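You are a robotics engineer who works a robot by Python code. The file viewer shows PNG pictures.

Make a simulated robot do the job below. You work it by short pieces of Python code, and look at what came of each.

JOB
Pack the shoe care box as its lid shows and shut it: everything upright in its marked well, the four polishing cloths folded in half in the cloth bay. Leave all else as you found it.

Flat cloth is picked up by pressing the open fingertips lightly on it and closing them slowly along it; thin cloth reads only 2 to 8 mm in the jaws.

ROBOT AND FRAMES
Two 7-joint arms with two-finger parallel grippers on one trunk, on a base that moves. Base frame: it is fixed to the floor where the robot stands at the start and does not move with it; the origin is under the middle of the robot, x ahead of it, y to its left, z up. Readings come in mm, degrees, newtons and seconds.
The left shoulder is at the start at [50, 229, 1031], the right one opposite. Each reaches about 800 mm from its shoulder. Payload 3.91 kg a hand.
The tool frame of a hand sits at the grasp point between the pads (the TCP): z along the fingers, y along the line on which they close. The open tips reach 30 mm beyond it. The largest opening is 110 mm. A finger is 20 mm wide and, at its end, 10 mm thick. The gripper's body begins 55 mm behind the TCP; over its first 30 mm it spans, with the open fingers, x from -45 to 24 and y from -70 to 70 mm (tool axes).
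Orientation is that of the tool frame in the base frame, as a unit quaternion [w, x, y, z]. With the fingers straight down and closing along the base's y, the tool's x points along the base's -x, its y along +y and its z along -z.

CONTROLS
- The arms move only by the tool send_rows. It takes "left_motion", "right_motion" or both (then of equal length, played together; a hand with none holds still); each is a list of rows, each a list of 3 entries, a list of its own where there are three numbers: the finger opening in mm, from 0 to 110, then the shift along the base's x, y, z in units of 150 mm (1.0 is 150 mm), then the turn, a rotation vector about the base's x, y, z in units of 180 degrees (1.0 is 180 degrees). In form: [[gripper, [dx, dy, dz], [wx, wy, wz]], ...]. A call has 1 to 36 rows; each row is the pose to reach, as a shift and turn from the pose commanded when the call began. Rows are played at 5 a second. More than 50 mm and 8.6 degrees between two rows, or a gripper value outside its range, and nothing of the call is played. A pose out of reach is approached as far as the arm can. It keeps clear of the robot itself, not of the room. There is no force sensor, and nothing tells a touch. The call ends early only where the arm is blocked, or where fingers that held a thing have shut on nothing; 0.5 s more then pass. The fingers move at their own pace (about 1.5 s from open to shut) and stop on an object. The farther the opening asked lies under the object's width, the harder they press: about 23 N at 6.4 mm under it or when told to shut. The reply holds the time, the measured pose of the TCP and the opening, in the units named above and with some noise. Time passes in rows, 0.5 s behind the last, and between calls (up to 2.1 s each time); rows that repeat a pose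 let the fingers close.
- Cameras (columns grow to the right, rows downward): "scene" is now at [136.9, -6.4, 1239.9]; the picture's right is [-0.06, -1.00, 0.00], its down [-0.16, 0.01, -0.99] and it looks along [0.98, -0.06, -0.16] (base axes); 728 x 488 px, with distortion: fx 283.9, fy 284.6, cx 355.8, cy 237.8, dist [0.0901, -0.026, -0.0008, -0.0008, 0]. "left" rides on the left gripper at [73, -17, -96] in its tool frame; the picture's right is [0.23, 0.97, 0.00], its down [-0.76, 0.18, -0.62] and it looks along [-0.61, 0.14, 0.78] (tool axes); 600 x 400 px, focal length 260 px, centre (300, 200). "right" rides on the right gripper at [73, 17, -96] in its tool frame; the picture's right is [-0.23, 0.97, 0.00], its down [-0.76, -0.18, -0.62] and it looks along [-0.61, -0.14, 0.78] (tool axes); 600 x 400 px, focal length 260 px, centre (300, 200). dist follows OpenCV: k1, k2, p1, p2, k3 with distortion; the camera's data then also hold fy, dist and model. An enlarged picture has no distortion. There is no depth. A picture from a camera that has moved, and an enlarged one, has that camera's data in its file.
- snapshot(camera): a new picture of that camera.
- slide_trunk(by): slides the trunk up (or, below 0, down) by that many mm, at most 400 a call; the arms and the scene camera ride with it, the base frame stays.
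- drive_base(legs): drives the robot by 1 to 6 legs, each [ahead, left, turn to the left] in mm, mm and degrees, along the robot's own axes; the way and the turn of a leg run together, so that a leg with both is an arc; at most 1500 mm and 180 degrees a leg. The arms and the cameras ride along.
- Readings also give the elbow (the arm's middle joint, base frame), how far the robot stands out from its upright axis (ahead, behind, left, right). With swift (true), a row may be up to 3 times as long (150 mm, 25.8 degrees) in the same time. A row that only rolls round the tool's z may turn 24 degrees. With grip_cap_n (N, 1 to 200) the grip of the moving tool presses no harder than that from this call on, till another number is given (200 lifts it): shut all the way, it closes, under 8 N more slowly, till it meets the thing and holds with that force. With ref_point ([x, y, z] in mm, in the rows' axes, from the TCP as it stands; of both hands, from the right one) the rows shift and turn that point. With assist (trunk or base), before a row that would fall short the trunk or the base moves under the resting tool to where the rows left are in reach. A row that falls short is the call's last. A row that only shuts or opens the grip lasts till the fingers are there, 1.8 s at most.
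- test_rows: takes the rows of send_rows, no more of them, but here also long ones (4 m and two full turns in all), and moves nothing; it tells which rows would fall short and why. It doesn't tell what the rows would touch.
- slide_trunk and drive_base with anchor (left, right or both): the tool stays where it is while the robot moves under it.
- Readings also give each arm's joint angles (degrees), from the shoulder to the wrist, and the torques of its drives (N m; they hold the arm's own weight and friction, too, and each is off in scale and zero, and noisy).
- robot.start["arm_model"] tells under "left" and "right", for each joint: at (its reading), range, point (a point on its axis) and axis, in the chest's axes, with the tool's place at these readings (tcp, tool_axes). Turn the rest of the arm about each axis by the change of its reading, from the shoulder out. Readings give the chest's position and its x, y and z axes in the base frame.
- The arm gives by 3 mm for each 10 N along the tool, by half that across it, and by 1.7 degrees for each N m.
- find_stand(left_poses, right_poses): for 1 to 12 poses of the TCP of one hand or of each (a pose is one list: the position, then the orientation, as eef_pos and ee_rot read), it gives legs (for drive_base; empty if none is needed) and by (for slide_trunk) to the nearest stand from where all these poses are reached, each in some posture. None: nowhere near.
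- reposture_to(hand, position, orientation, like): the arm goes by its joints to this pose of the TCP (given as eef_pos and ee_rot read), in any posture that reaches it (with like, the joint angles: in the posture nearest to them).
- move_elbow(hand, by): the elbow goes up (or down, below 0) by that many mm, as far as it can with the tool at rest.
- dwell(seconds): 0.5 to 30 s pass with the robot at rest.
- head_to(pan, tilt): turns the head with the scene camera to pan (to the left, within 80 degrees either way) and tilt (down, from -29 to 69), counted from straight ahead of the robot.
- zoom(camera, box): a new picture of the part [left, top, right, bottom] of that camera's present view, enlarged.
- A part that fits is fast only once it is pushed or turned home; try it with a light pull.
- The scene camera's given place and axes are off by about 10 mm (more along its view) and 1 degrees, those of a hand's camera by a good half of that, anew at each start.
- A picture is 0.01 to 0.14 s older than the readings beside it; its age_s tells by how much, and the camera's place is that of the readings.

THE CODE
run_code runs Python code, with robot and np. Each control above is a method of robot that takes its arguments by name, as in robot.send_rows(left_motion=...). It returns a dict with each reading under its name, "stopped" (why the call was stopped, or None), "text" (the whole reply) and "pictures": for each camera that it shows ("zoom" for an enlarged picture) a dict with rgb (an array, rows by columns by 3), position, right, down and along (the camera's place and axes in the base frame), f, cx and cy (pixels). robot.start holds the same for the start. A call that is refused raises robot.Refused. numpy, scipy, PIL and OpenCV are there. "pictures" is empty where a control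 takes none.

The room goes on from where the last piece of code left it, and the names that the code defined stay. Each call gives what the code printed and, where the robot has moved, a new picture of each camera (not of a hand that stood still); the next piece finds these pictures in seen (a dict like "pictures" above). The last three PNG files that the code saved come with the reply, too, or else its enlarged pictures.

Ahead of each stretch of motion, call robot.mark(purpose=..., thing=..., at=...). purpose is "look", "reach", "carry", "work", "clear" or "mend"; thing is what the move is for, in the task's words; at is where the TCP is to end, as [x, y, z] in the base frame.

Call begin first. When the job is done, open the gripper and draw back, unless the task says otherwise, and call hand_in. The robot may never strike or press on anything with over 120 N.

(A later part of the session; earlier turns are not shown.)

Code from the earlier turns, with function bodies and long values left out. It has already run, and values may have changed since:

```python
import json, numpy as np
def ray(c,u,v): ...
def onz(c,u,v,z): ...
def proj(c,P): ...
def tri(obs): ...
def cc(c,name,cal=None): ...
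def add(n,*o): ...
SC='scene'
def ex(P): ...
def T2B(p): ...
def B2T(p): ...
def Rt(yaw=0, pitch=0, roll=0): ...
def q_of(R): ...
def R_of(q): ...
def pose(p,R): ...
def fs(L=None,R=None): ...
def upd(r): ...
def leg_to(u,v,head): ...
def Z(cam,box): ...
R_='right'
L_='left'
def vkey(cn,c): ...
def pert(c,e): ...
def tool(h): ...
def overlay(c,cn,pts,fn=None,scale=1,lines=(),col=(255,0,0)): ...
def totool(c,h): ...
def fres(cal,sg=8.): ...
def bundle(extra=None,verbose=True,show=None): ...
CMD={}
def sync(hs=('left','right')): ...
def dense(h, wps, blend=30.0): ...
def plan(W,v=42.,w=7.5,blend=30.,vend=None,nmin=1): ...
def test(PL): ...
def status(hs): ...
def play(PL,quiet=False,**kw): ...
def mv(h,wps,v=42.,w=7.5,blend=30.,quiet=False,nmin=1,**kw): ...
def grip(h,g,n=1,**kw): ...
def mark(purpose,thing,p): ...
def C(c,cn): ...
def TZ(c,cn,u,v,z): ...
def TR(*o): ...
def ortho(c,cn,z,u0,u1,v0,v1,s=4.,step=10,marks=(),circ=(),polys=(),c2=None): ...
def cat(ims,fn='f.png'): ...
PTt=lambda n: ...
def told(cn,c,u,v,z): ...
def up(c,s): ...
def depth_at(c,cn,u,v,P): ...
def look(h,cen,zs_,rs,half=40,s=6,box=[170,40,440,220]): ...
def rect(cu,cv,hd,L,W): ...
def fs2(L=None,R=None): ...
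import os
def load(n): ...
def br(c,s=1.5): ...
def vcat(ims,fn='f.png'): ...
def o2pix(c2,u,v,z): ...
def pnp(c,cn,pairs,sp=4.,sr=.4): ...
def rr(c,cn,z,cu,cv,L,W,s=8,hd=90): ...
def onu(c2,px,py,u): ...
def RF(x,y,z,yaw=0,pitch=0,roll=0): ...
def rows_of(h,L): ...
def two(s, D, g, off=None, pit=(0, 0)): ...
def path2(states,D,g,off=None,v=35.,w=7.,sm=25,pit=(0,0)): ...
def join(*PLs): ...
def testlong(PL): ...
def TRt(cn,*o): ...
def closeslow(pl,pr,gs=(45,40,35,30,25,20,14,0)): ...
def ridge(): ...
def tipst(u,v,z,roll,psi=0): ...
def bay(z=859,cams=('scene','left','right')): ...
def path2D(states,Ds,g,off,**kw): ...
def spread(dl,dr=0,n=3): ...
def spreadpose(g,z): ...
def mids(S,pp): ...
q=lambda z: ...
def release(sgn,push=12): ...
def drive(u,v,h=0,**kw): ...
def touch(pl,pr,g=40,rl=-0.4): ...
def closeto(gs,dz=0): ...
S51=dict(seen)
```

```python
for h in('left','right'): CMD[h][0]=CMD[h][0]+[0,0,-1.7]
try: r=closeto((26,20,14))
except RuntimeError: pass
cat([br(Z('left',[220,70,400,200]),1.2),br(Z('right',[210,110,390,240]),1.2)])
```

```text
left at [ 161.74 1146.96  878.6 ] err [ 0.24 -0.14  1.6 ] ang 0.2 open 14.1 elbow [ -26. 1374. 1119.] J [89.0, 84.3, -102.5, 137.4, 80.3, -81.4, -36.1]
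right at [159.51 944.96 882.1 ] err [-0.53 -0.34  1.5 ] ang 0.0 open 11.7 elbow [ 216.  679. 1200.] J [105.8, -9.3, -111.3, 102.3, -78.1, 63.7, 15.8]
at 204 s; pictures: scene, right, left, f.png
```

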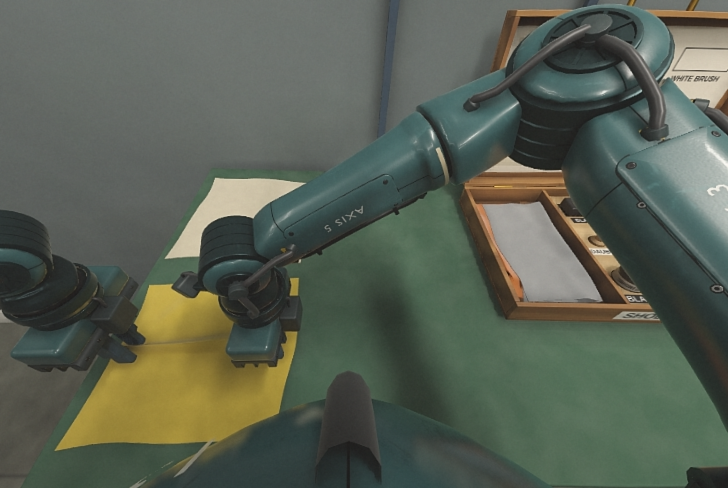

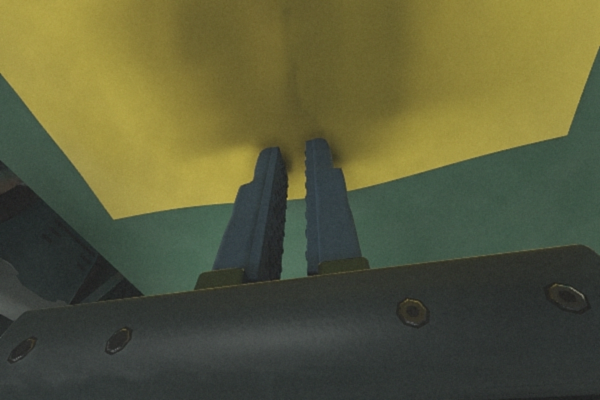

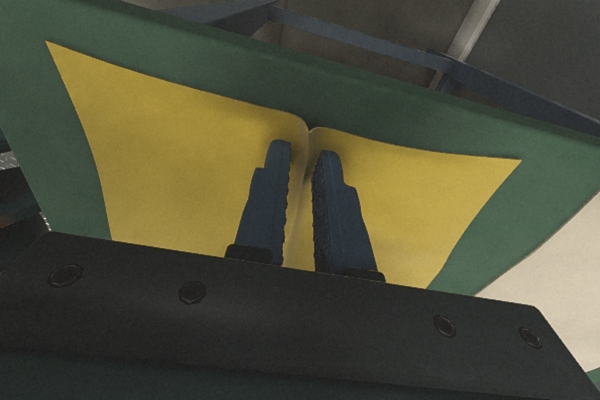

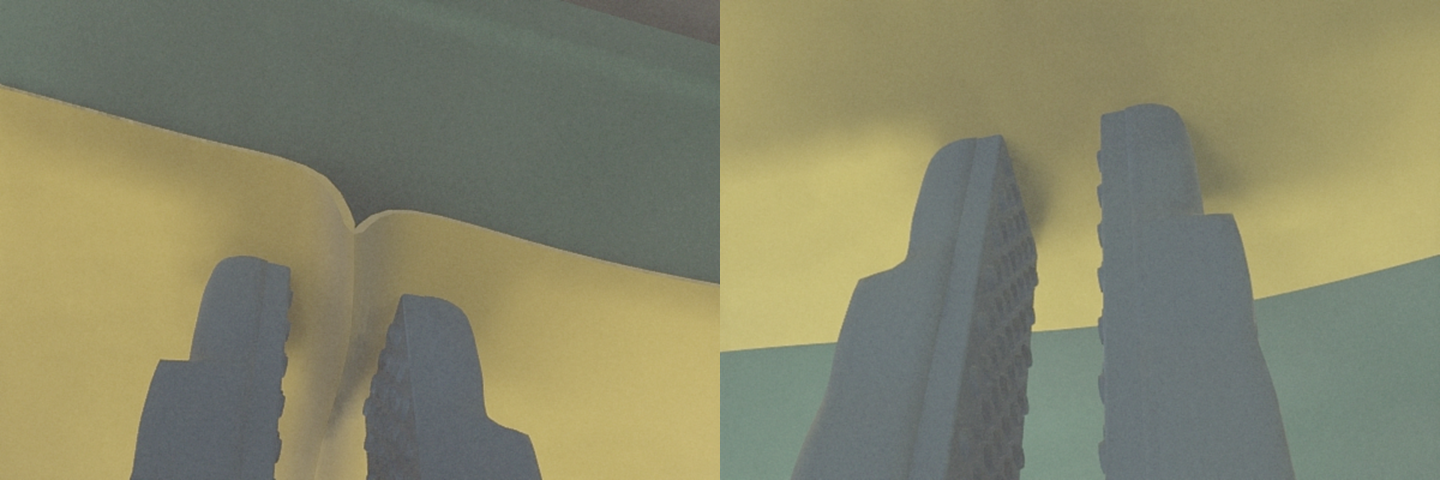

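```python
mids(seen,{'right':[(113,219),(569,135)]})
a_,b_=[told(R_,seen['right'],*p,852.1) for p in[(113,219),(569,135)]];um=(a_[0]+b_[0])/2+0.3
RR=CMD['right'][1];q=lambda z:np.array([um,945.3,z])
mark('mend','pinch on the yellow cloth',q(882))
try: r=play({'right':[(q(888),RR,12),(q(888),RR,44),(q(882),RR,44),(q(879.2),RR,44),(q(879.2),RR,44)]+[(q(879.2),RR,g) for g in(36,28,20)]})
except RuntimeError: pass
cat([br(Z('left',[220,70,400,200]),1.2),br(Z('right',[210,110,390,240]),1.2)])
```

```text
right mid [161.93 930.64 852.1 ] len 244.22376052296144 tcp [159.51 944.96 882.1 ]
right at [160.76 946.1  882.  ] err [-1.47  0.8   2.8 ] ang 0.1 open 18.3 elbow [ 216.  679. 1199.] J [105.6, -9.3, -111.2, 101.8, -78.0, 63.8, 15.4]
at 207 s; pictures: scene, right, f.png
```

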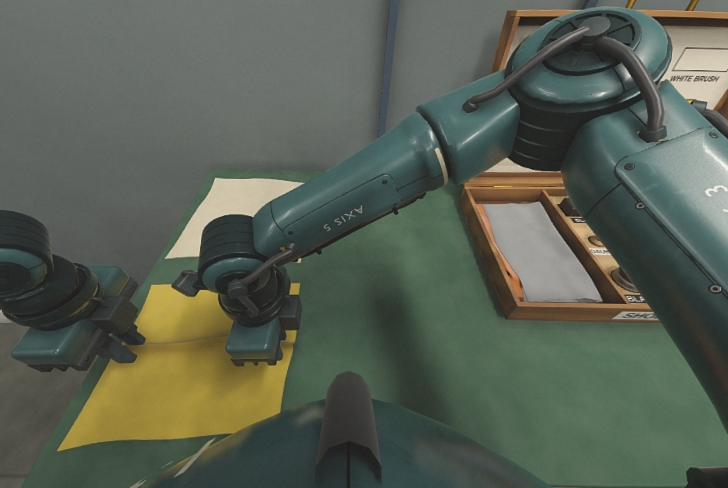

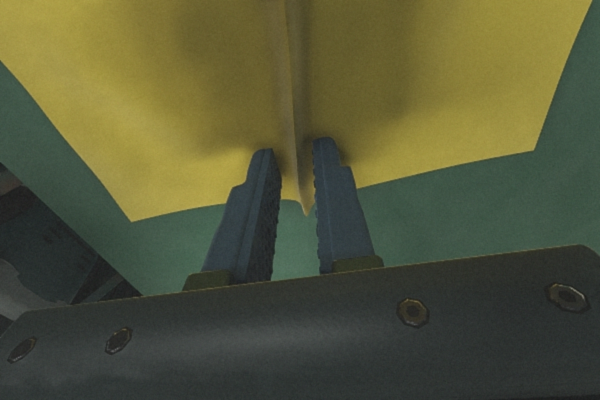

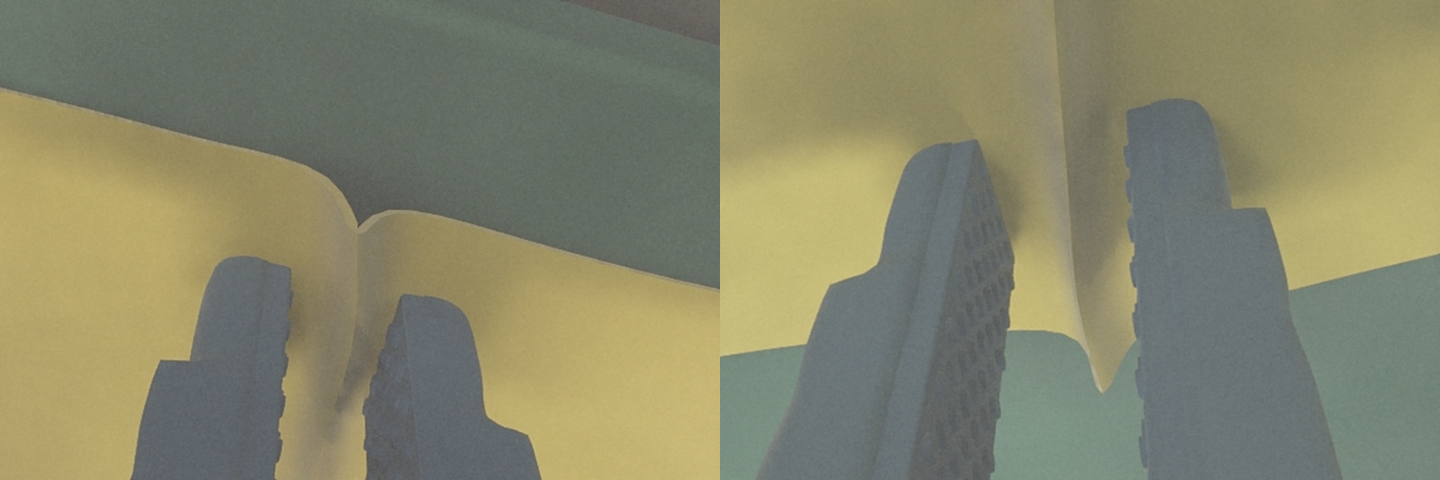

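```python
CMD['right'][0]=np.array([161.2,945.8,881.3])
try: r=closeto((0,))
except RuntimeError: pass
cat([br(Z('left',[220,70,400,200]),1.2),br(Z('right',[210,110,390,240]),1.2)]);br(Z('scene',[40,260,320,470]),1.4).save('a.png')
```

```text
left at [ 161.77 1146.86  878.6 ] err [ 0.27 -0.24  1.6 ] ang 0.4 open 3.0 elbow [ -26. 1374. 1119.] J [89.0, 84.3, -102.5, 137.5, 80.1, -81.3, -35.9]
right at [161.76 945.84 881.9 ] err [0.56 0.04 0.6 ] ang 0.1 open 2.7 elbow [ 216.  677. 1199.] J [105.5, -9.1, -111.2, 101.8, -78.1, 63.8, 15.4]
at 212 s; pictures: scene, right, left, f.png, a.png
```

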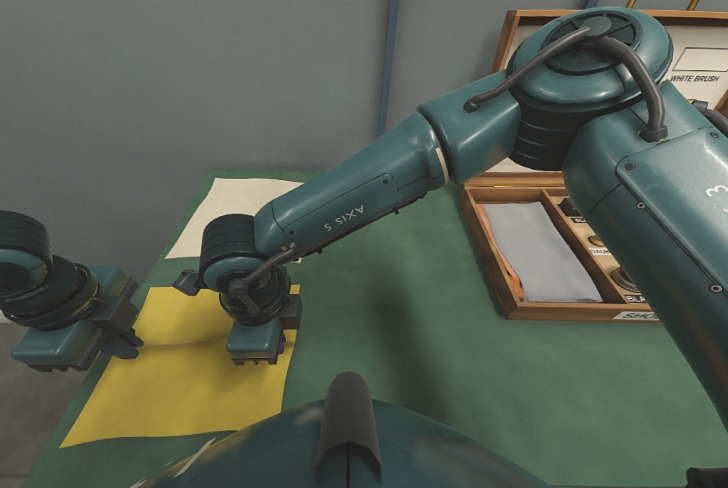

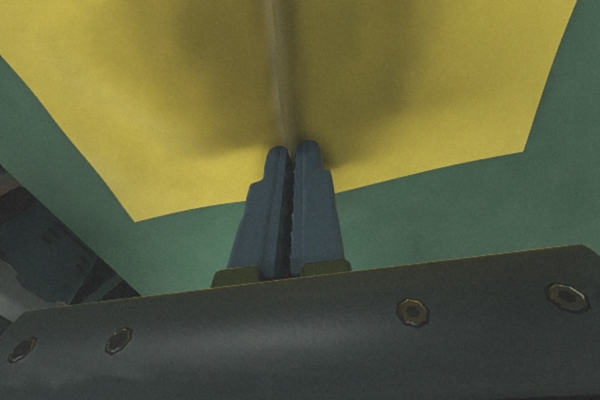

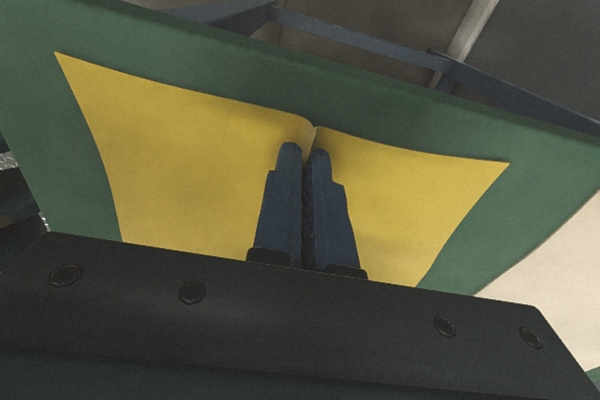

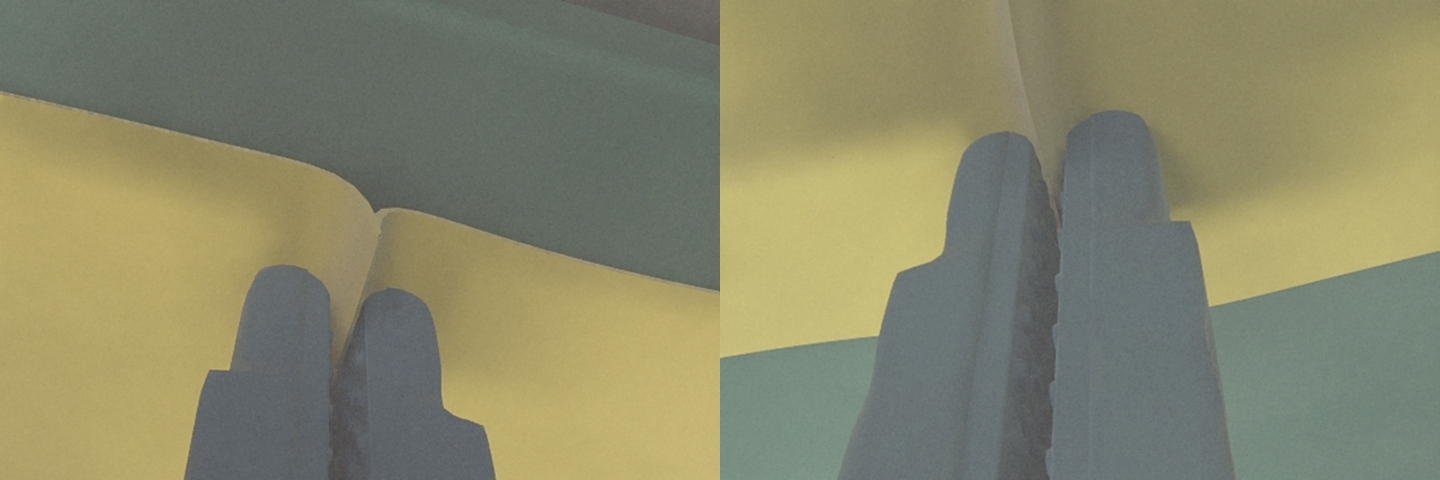

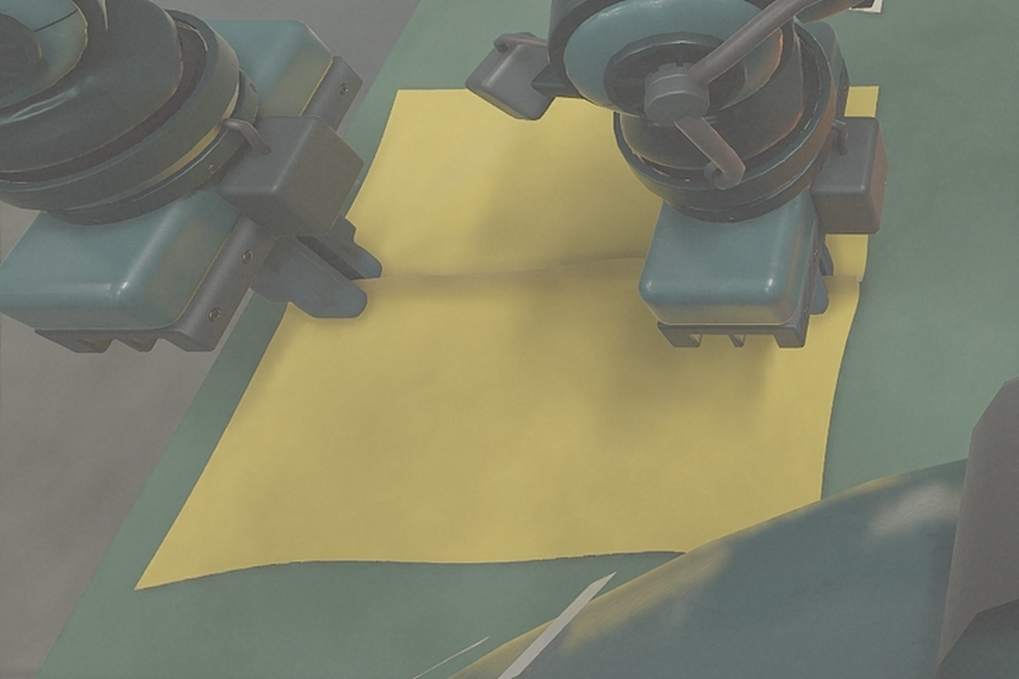

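```python
s0,D,off=ridge();print(s0,D,off);off={'left':np.array([0,0,-2.]),'right':np.array([0,1,2.])}
s1=list(s0);s1[2]=1010
hang0=tipst(363,562+167,1028,-10)
PL=path2([s0,s1,[250,950,1050,-60,0],hang0],D+1,0,off,v=30,w=6.5,sm=40);print(len(PL['left']),test(PL))
mark('carry','yellow cloth',[463,465,912])
r=play(PL);D+=1
r=drive(-126,672,0)
a=Z('scene',[370,130,560,320]);up(a,1.3).save('a.png');b=Z('left',[270,45,390,125]);br(b,1.5).save('b.png')
```

```text
[np.float64(161.7648871913314), np.float64(1046.3523755274682), np.float64(880.25), np.float64(-90.00263281661873), 0.0] 201.01763604221392 {'left': array([ 0.  ,  0.  , -1.65]), 'right': array([0.  , 0.  , 1.65])}
23 every row is in reach
left at [ 261.96  734.52 1056.6 ] err [-0.03  0.31  1.06] ang 0.2 open 2.7 elbow [ 212. 1065. 1238.] J [111.8, 3.0, -92.7, 87.4, 113.0, -79.6, 84.0]
right at [ 464.51  734.6  1058.6 ] err [ 0.5  -0.61 -0.94] ang 0.3 open 2.7 elbow [ 221.  593. 1209.] J [106.4, 6.7, -99.3, 46.5, -81.1, 102.0, -142.1]
None base [-126.18  674.   1124.2 ] 0.06499632277241127
left at [ 262.69  570.45 1056.7 ] err [0. 0. 0.] ang 0.0 open 2.7 elbow [ 212.  899. 1239.] J [111.8, 3.0, -92.6, 87.5, 113.0, -79.6, 84.0]
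right at [ 465.35  571.69 1058.5 ] err [0. 0. 0.] ang 0.0 open 2.7 elbow [ 222.  429. 1209.] J [106.4, 6.5, -99.3, 46.3, -81.1, 102.0, -142.0]
at 220 s; pictures: scene, right, left, a.png, b.png
```

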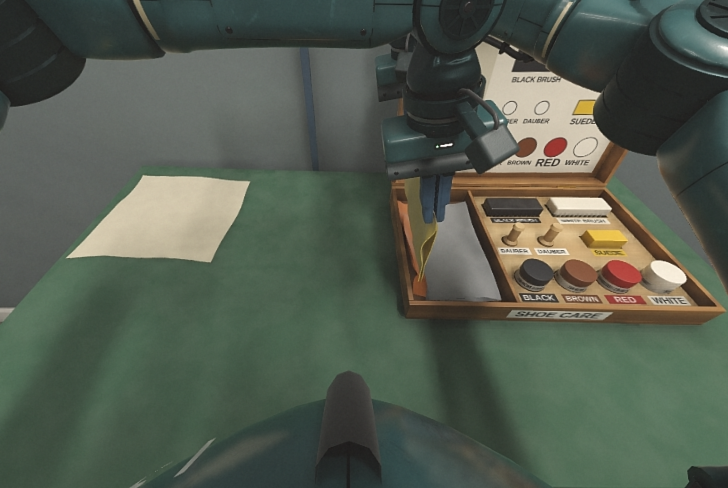

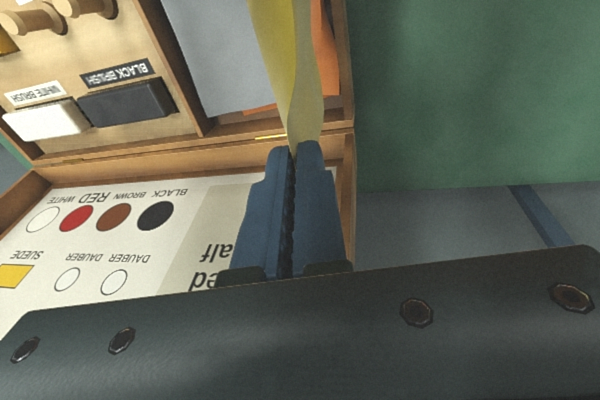

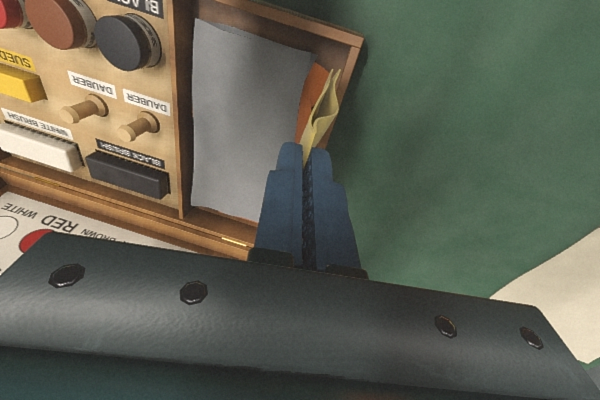

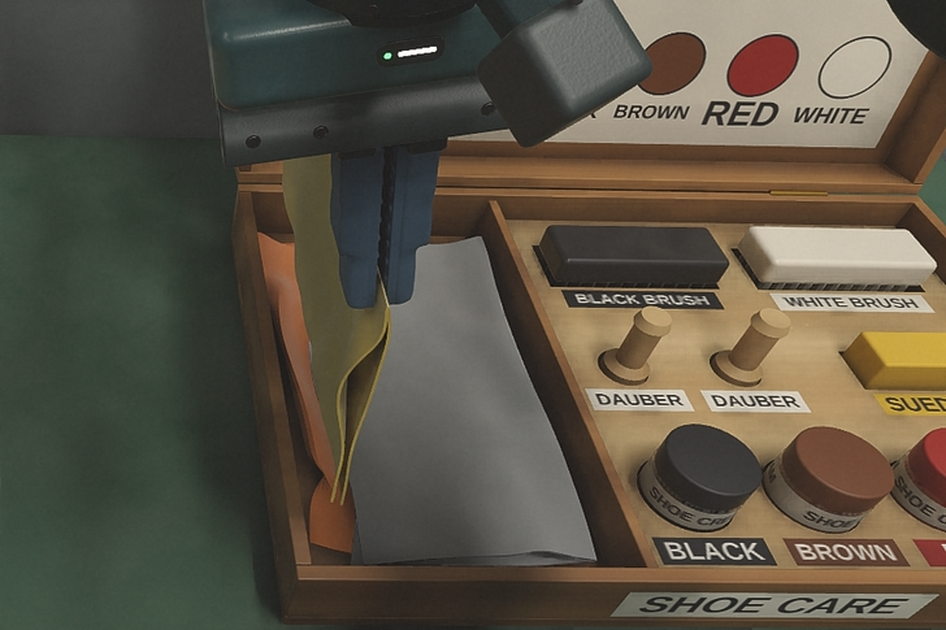

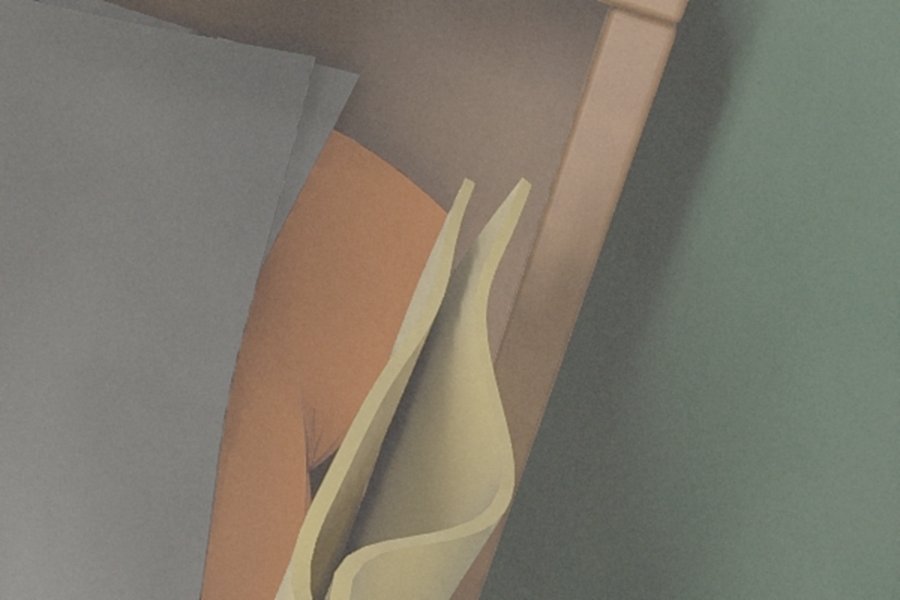

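```python
print(TR((SC,a,333/1.3,502/1.3),(L_,b,526/1.5,180/1.5)),TR((SC,a,343/1.3,504/1.3),(L_,b,469/1.5,180/1.5)))
cur,D,_=ridge();cur[4]=-10;print(cur,D)
off={'left':np.array([0,0,-1.5]),'right':np.array([0,1,1.5])};UC=364.5
sts=[cur,tipst(UC,554,990,-10),tipst(UC,507,936,-10),tipst(UC,461,882,-10)]
PL=path2(sts,D-.5,0,off,v=18,w=5,sm=14);print(len(PL['left']),test(PL))
mark('work','lay the yellow cloth folded into the bay',PL['right'][-1][0])
r=play(PL)
a=bay(867)
```

```text
(array([231.91, 567.89, 927.5 ]), [0.4, 0.4]) (array([234.33, 562.07, 922.48]), [0.6, 0.6])
[np.float64(364.0172896917591), np.float64(571.0685885298419), np.float64(1057.6), np.float64(0.35004284647778977), -10] 202.66277408542507
13 every row is in reach
left at [263.65 465.39 910.3 ] err [ 0.23 -0.82  0.26] ang 0.2 open 3.0 elbow [ 212.  790. 1152.] J [96.3, -17.7, -102.8, 67.8, 102.6, -68.7, 83.5]
right at [465.85 466.4  912.6 ] err [ 0.26 -0.81 -0.44] ang 0.2 open 2.7 elbow [ 215.  338. 1143.] J [94.5, 23.8, -104.2, 61.7, -88.4, 86.9, -142.5]
at 224 s; pictures: scene, right, left, c.png, a.png
```

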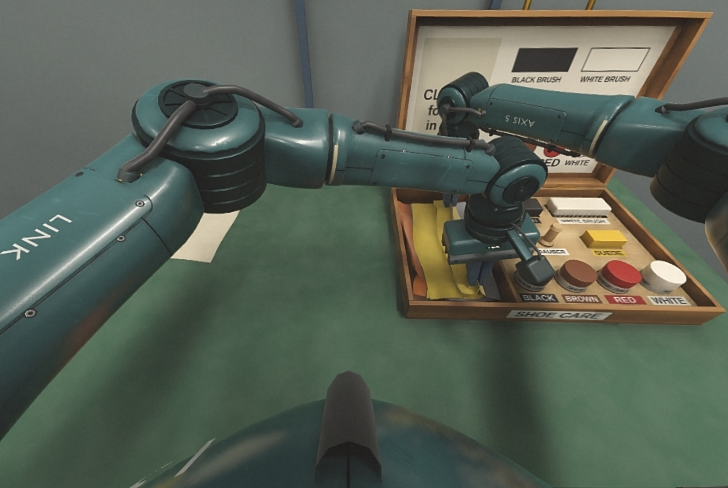

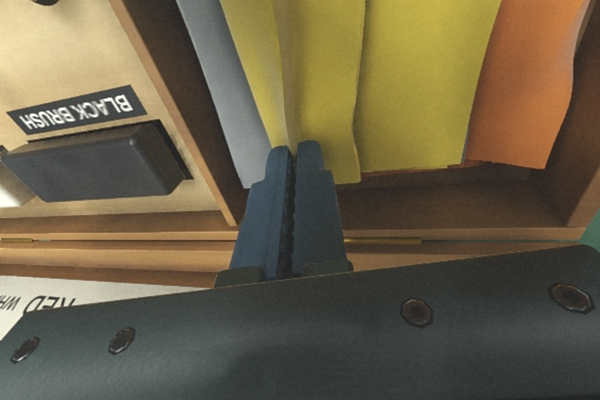

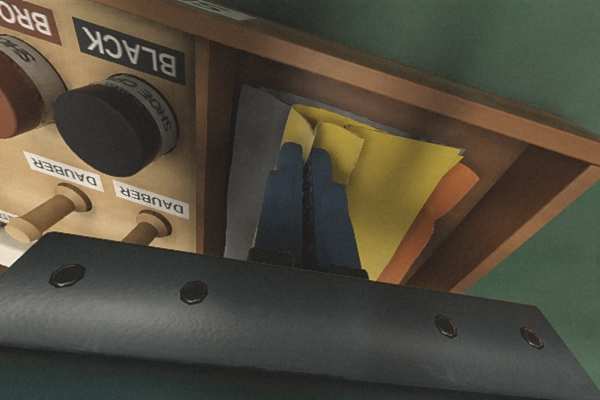

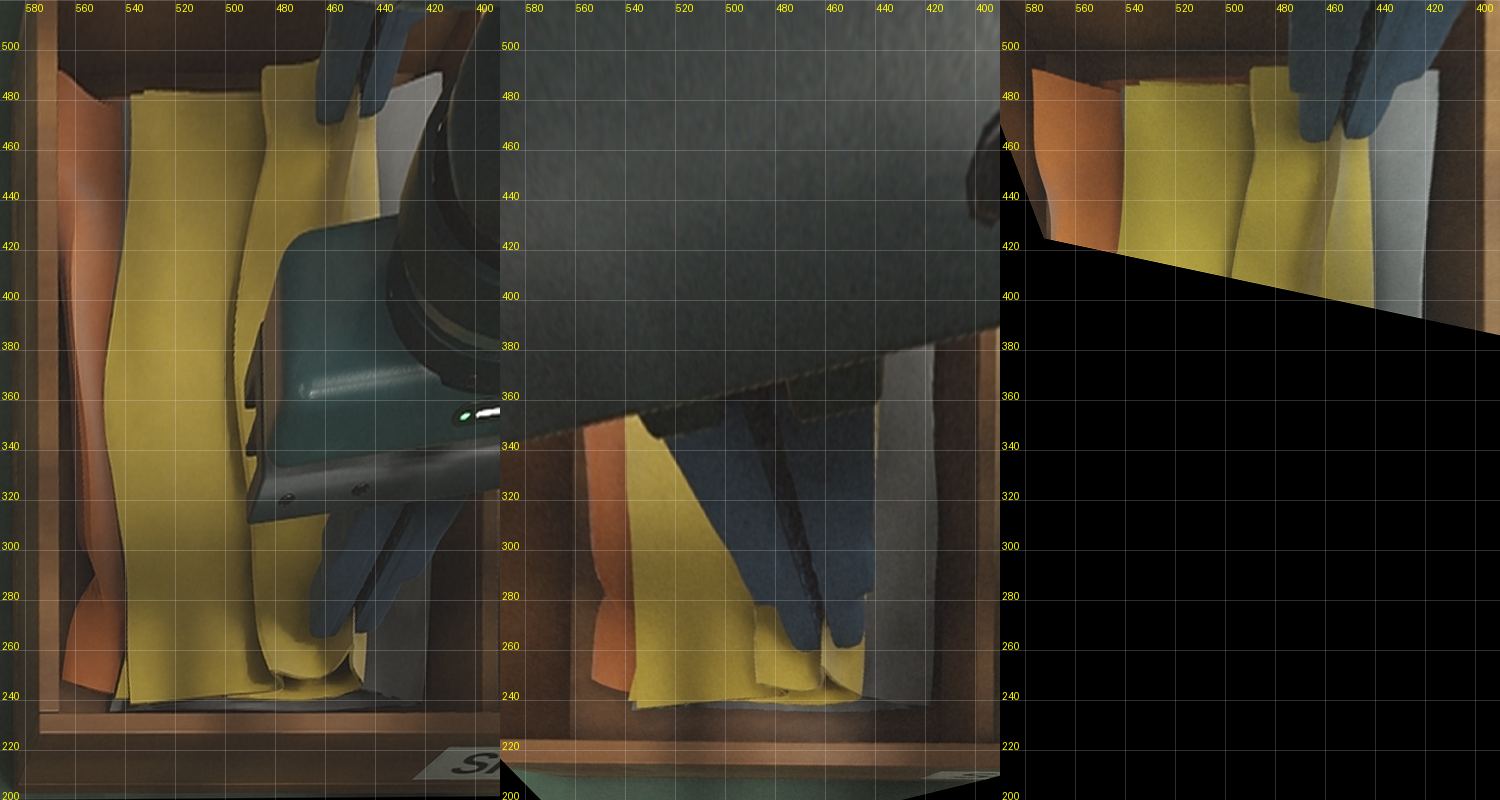

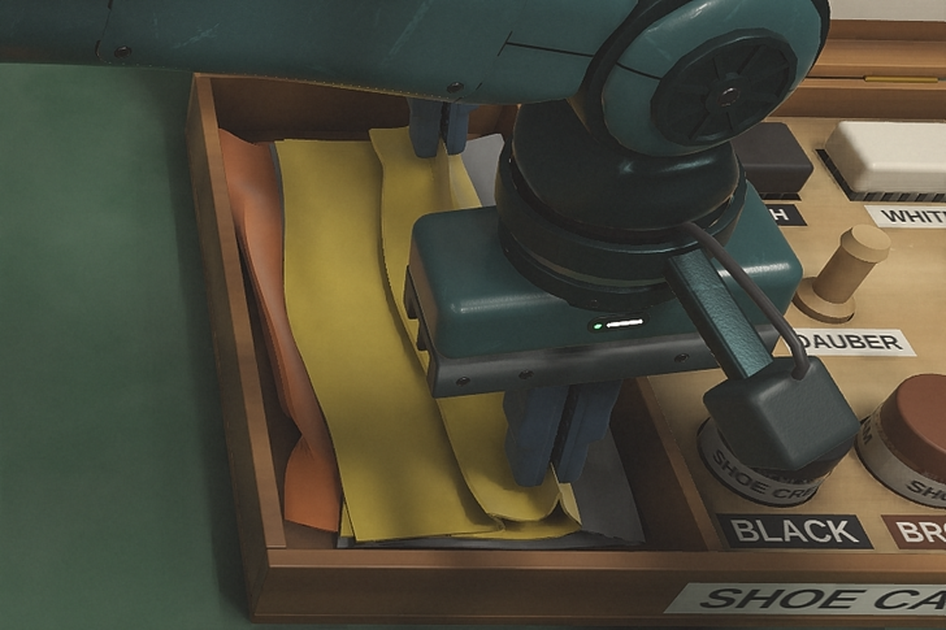

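```python
r=play(path2([sts[-1],tipst(UC,447,883,-10)],D-.5,0,off,v=10,sm=0))
a=Z('scene',[380,170,540,320]);cat([ortho(a,SC,867,200,520,390,590,2.5,step=20),br(a,1.3)],'a.png')
```

```text
left at [263.69 451.15 911.1 ] err [ 0.27 -1.06  0.06] ang 0.2 open 3.0 elbow [ 206.  775. 1148.] J [95.7, -20.6, -102.4, 63.7, 102.8, -69.5, 82.3]
right at [465.72 452.02 913.8 ] err [ 0.14 -1.19 -0.24] ang 0.4 open 2.7 elbow [ 211.  328. 1143.] J [94.8, 25.6, -104.3, 62.3, -88.6, 86.8, -143.7]
at 225 s; pictures: scene, right, left, a.png
```

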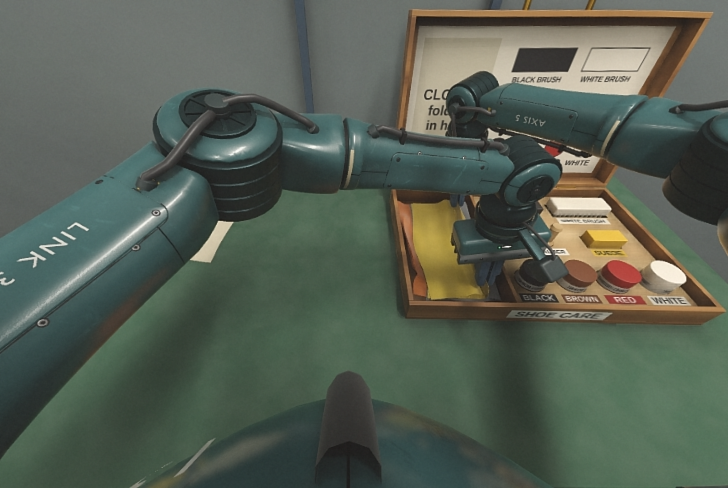

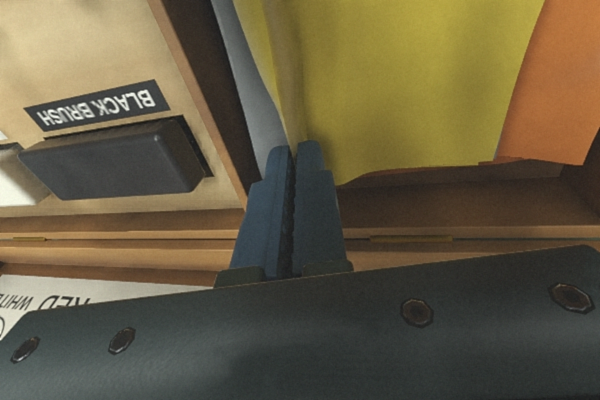

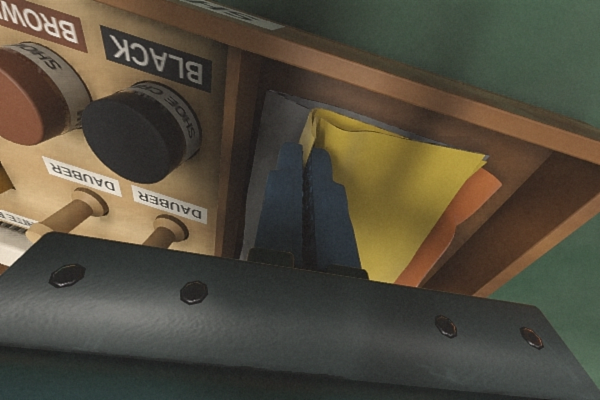

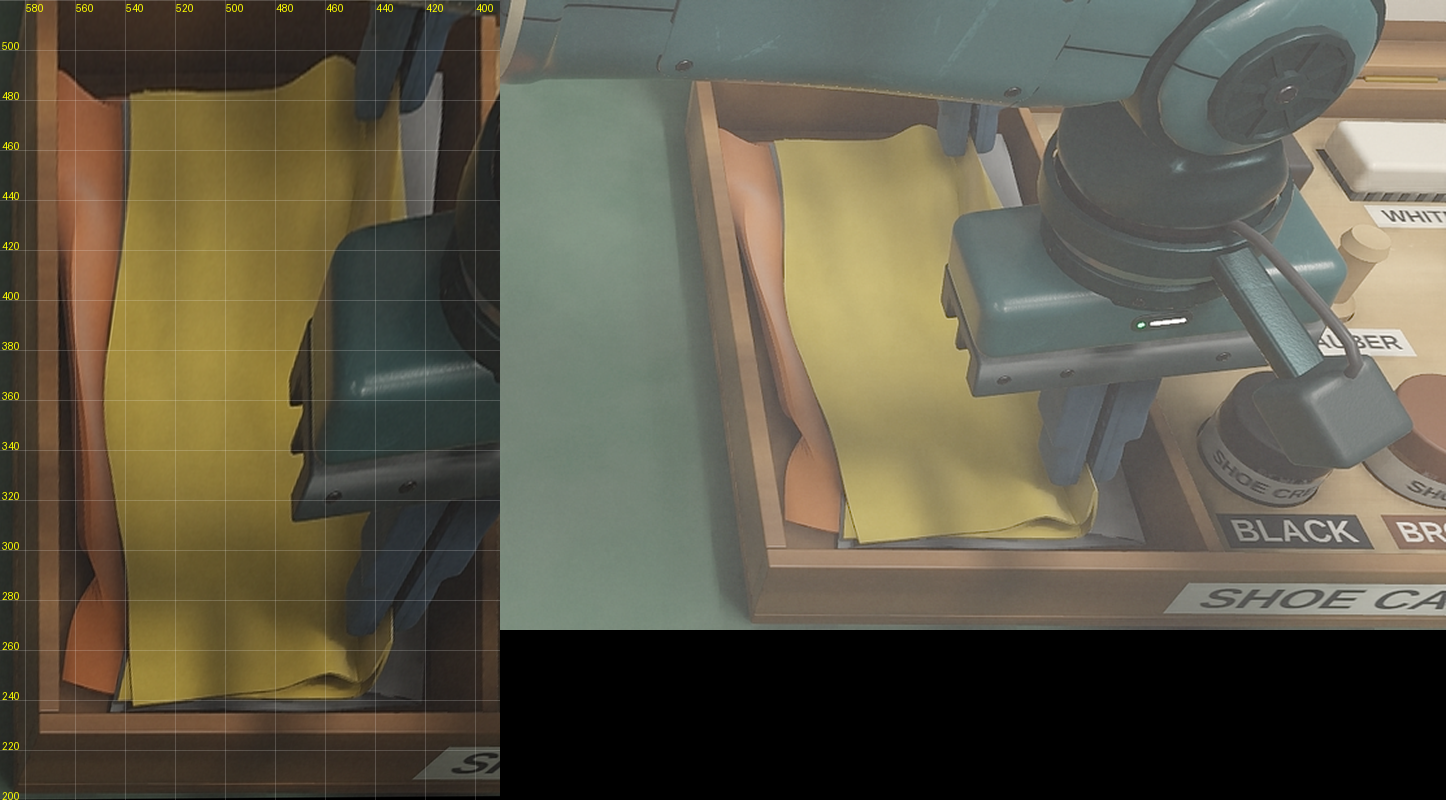

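```python
for u in(420,440,455,470):
  for dv in(0,40,80,120):
    print(u,dv,fs2(L=[pose([u,1148+dv,880],Rt(-90))],R=[pose([u,945+dv,882],Rt(-90))]))
```

```text
420 0 ([[450.0, 825.0, 0.0], [0.0, 0.0, -60.0]], 0.0, array([ 319., 1502.,    0.]), -59.800000000000004)
420 40 ([[375.0, 825.0, 0.0], [0.0, 0.0, -30.0]], 0.0, array([ 244., 1502.,    0.]), -29.800000000000004)
420 80 ([[225.0, 825.0, 0.0], [0.0, 0.0, -30.0]], 0.0, array([  94., 1501.,    0.]), -29.800000000000004)
420 120 ([[300.0, 825.0, 0.0], [0.0, 0.0, -15.0]], 0.0, array([ 169., 1501.,    0.]), -14.799999999999999)
440 0 ([[450.0, 825.0, 0.0], [0.0, 0.0, -60.0]], 0.0, array([ 319., 1502.,    0.]), -59.800000000000004)
440 40 ([[375.0, 825.0, 0.0], [0.0, 0.0, -30.0]], 0.0, array([ 244., 1502.,    0.]), -29.800000000000004)
440 80 ([[225.0, 825.0, 0.0], [0.0, 0.0, -30.0]], 0.0, array([  94., 1501.,    0.]), -29.800000000000004)
440 120 ([[300.0, 825.0, 0.0], [0.0, 0.0, -15.0]], 0.0, array([ 169., 1501.,    0.]), -14.799999999999999)
455 0 ([[450.0, 825.0, 0.0], [0.0, 0.0, -60.0]], 0.0, array([ 319., 1502.,    0.]), -59.800000000000004)
455 40 ([[375.0, 825.0, 0.0], [0.0, 0.0, -30.0]], 0.0, array([ 244., 1502.,    0.]), -29.800000000000004)
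455 80 ([[375.0, 825.0, 0.0], [0.0, 0.0, -15.0]], 0.0, array([ 244., 1502.,    0.]), -14.799999999999999)
455 120 ([[300.0, 825.0, 0.0], [0.0, 0.0, -15.0]], 0.0, array([ 169., 1501.,    0.]), -14.799999999999999)
470 0 ([[375.0, 825.0, 0.0], [0.0, 0.0, -30.0]], 0.0, array([ 244., 1502.,    0.]), -29.800000000000004)
470 40 ([[375.0, 825.0, 0.0], [0.0, 0.0, -30.0]], 0.0, array([ 244., 1502.,    0.]), -29.800000000000004)
470 80 ([[375.0, 825.0, 0.0], [0.0, 0.0, -15.0]], 0.0, array([ 244., 1502.,    0.]), -14.799999999999999)
470 120 ([[300.0, 825.0, 0.0], [0.0, 0.0, -15.0]], 0.0, array([ 169., 1501.,    0.]), -14.799999999999999)
at 225 s; pictures: scene
```

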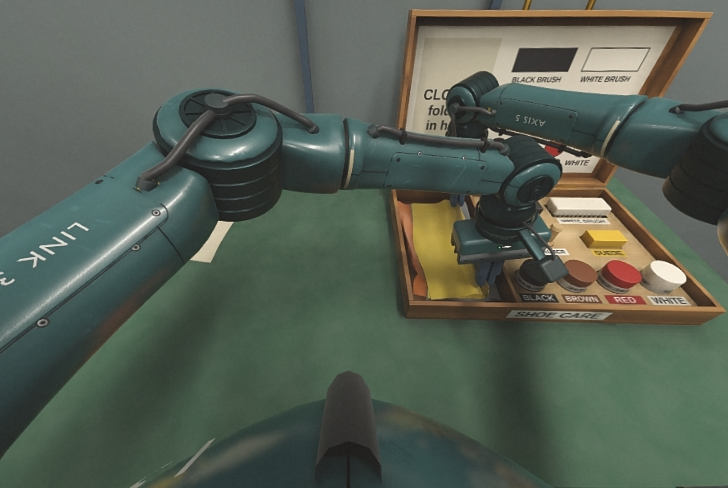

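```python
mark('clear','yellow cloth',CMD['right'][0]+[0,-5,55])
play({h:[(CMD[h][0],CMD[h][1],16)] for h in('left','right')},quiet=True)
PLr={h:[(CMD[h][0]+[0,-3,6],CMD[h][1],16),(CMD[h][0]+[0,-3,25],CMD[h][1],16),(CMD[h][0]+[0,3,55],CMD[h][1],16)] for h in('left','right')}
c0={h:list(CMD[h]) for h in CMD}
for h in PLr: CMD[h]=list(PLr[h][-1])
PL2=plan({'left':[([264,520,1010],Rt(-5,0,-8),25),([320,750,1010],Rt(-45),40),([500,869,985],Rt(-100),43)],
          'right':[([445,490,1010],Rt(-5,0,-8),25),([440,600,1010],Rt(-45),40),([463,664,985],Rt(-100),43)]})
CMD.update(c0);PL=join(PLr,PL2);print(len(PL['left']),test(PL))
mark('reach','cream cloth',[455,941,882])
r=play(PL)
a=Z('scene',[380,170,540,320]);cat([ortho(a,SC,869,200,520,390,590,2.5,step=20),br(a,1.3)],'a.png')
```

```text
20 every row is in reach
left at [499.61 867.71 984.9 ] err [-0.39 -1.29 -0.1 ] ang 0.3 open 41.7 elbow [ 222.  983. 1158.] J [96.9, 18.5, -94.9, 44.8, 96.7, -92.6, -74.0]
right at [463.61 662.51 985.2 ] err [ 0.61 -1.49  0.2 ] ang 0.3 open 41.7 elbow [ 229.  474. 1171.] J [99.5, -1.8, -100.9, 41.5, -75.3, 89.9, -37.3]
at 230 s; pictures: scene, right, left, a.png
```

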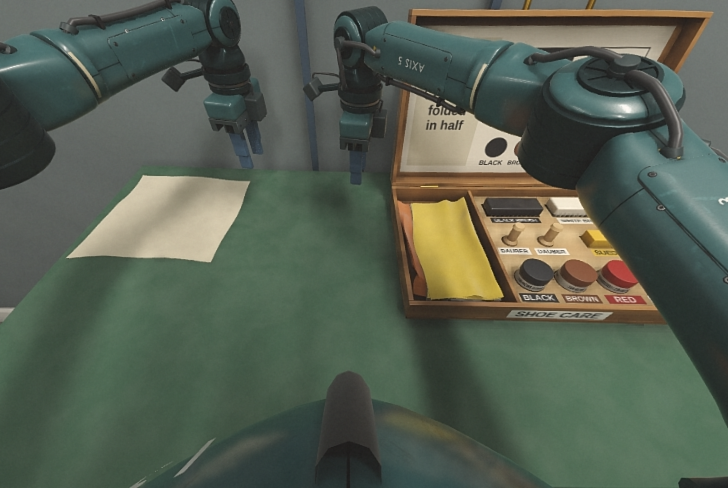

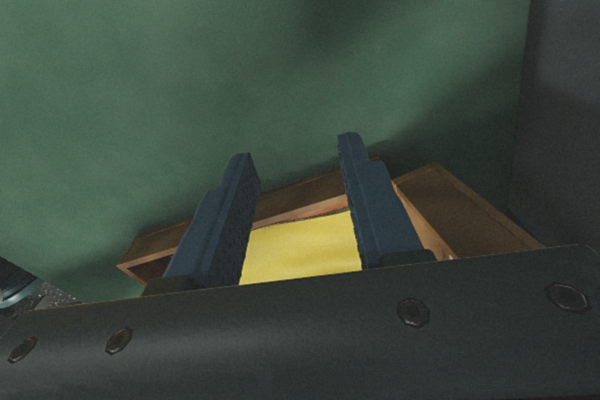

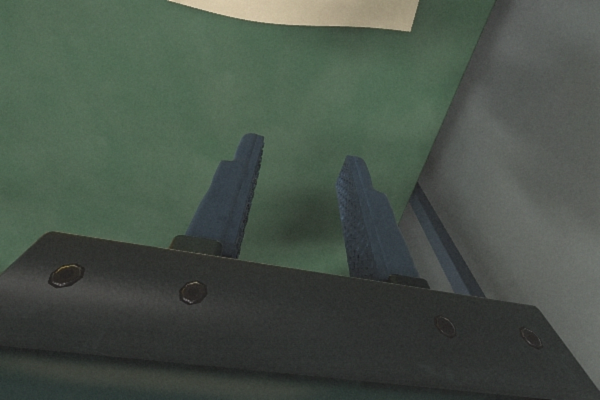

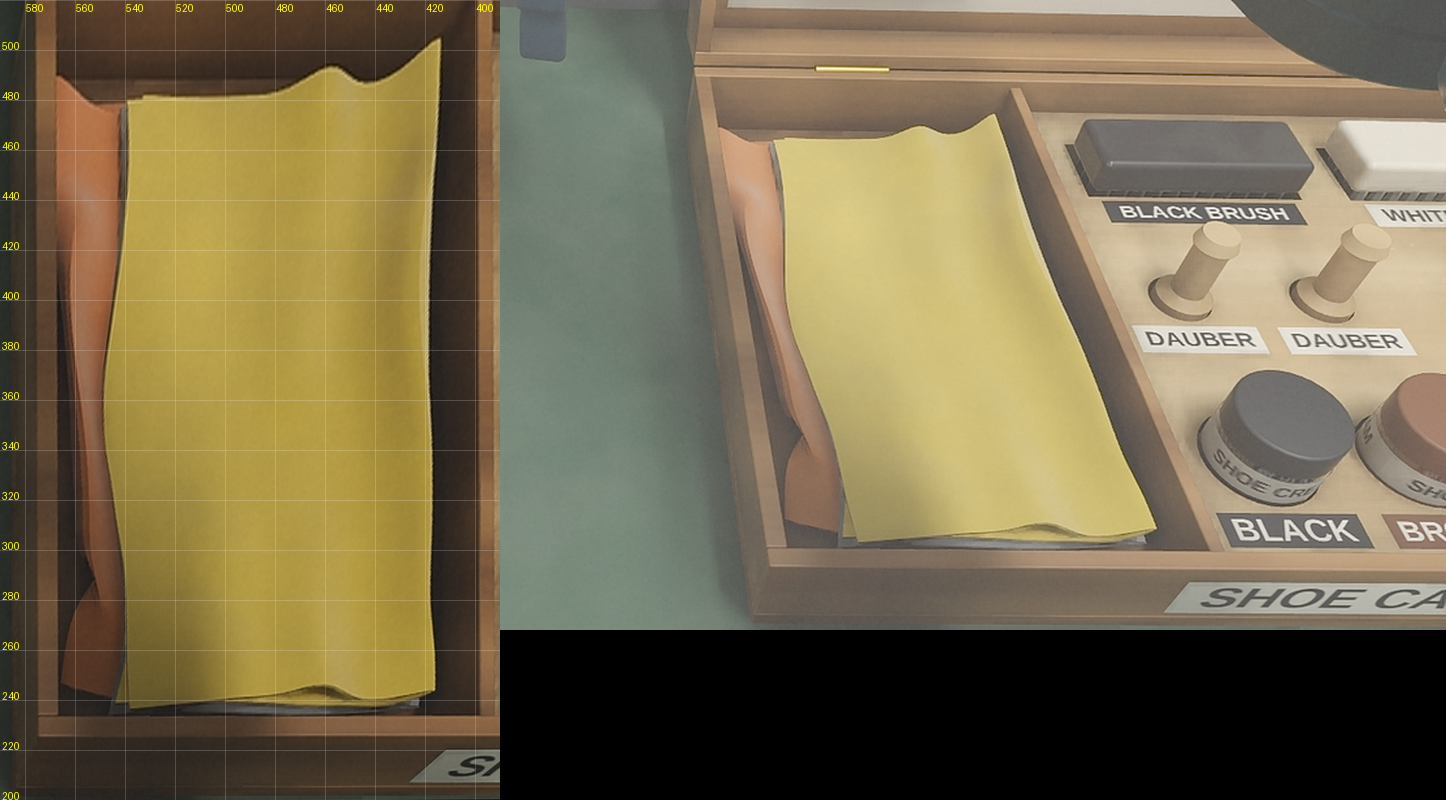

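```python
r=drive(-138,845,10)
P={h:r['pictures'][h] if h in r['pictures'] else robot.snapshot(camera=h)['pictures'][h] for h in('left','right','scene')}
cat([ortho(P['left'],L_,846.5,310,610,900,1200,2,step=20,c2=cc(P['left'],L_)),ortho(P['right'],R_,851.5,310,610,900,1200,2,step=20,c2=cc(P['right'],R_)),ortho(P['scene'],SC,852,310,610,900,1200,2,step=20)],'b.png')
```

```text
None base [-137.94  844.84 1124.2 ] 10.069850209122478
left at [ 444.44 1145.31  985.4 ] err [0. 0. 0.] ang 0.0 open 41.7 elbow [ 151. 1211. 1159.] J [96.9, 18.7, -94.9, 45.1, 96.7, -92.5, -73.7]
right at [444.55 936.99 985.3 ] err [0. 0. 0.] ang 0.0 open 41.7 elbow [ 247.  710. 1171.] J [99.5, -1.8, -100.9, 41.6, -75.3, 89.9, -37.4]
at 232 s; pictures: scene, right, left, b.png
```

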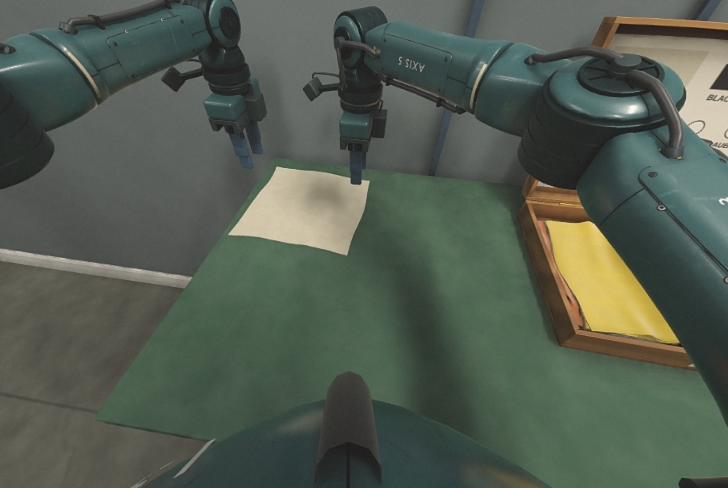

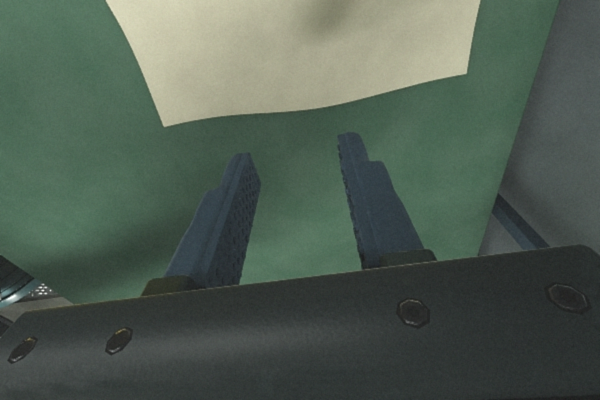

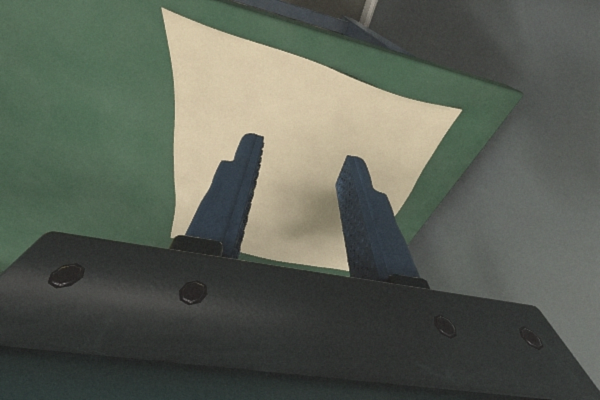

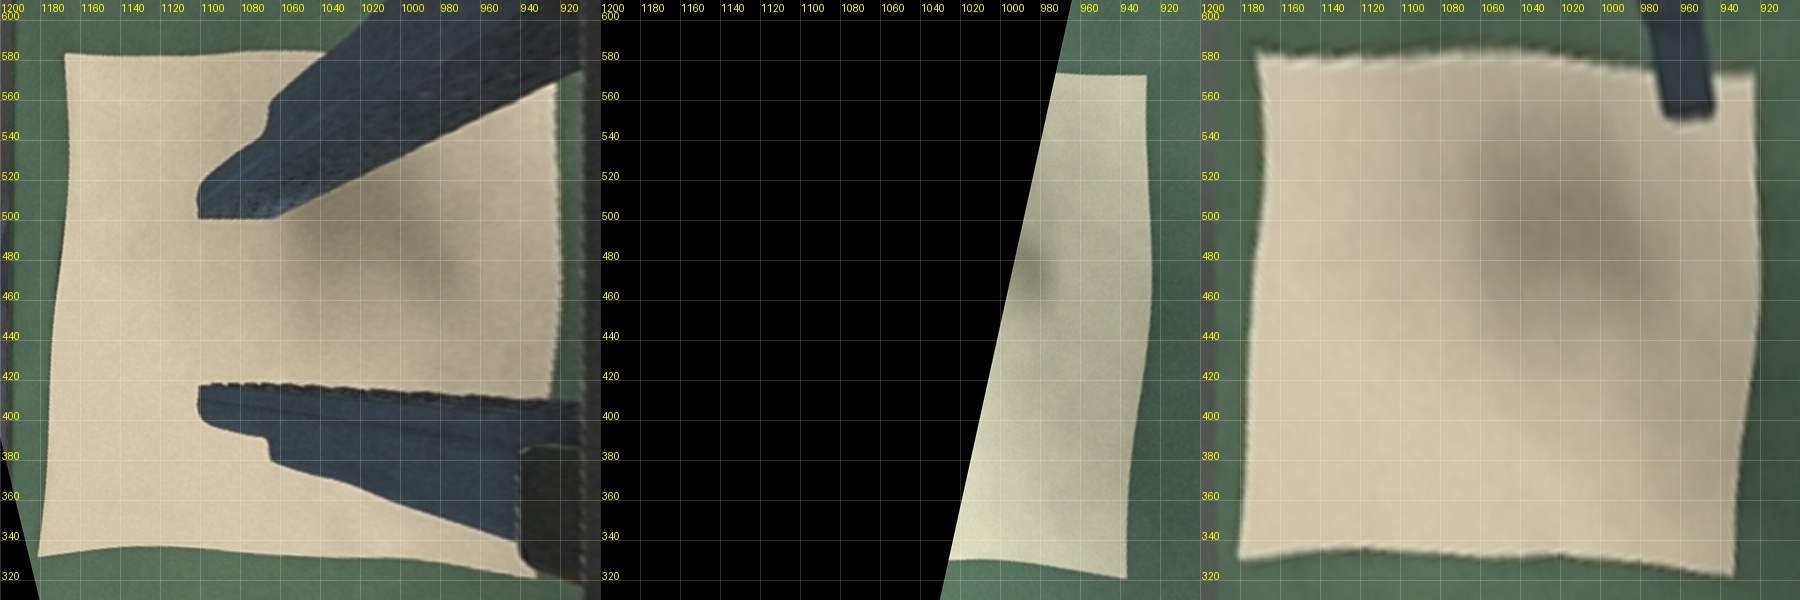

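```python
r=touch([459,1148.5,873.2],[448,949,878.6],g=43,rl=-0.6)
```

```text
every row is in reach
left at [ 458.84 1149.52  876.1 ] err [-0.16  1.02  2.9 ] ang 0.2 open 41.7 elbow [ 163. 1181. 1099.] J [85.5, 12.7, -94.2, 32.6, 92.1, -83.9, -83.3]
right at [447.84 949.92 881.5 ] err [-0.16  0.92  2.9 ] ang 0.2 open 41.7 elbow [ 243.  734. 1113.] J [88.8, -6.1, -104.1, 34.8, -79.0, 81.1, -36.5]
at 234 s; pictures: scene, right, left
```

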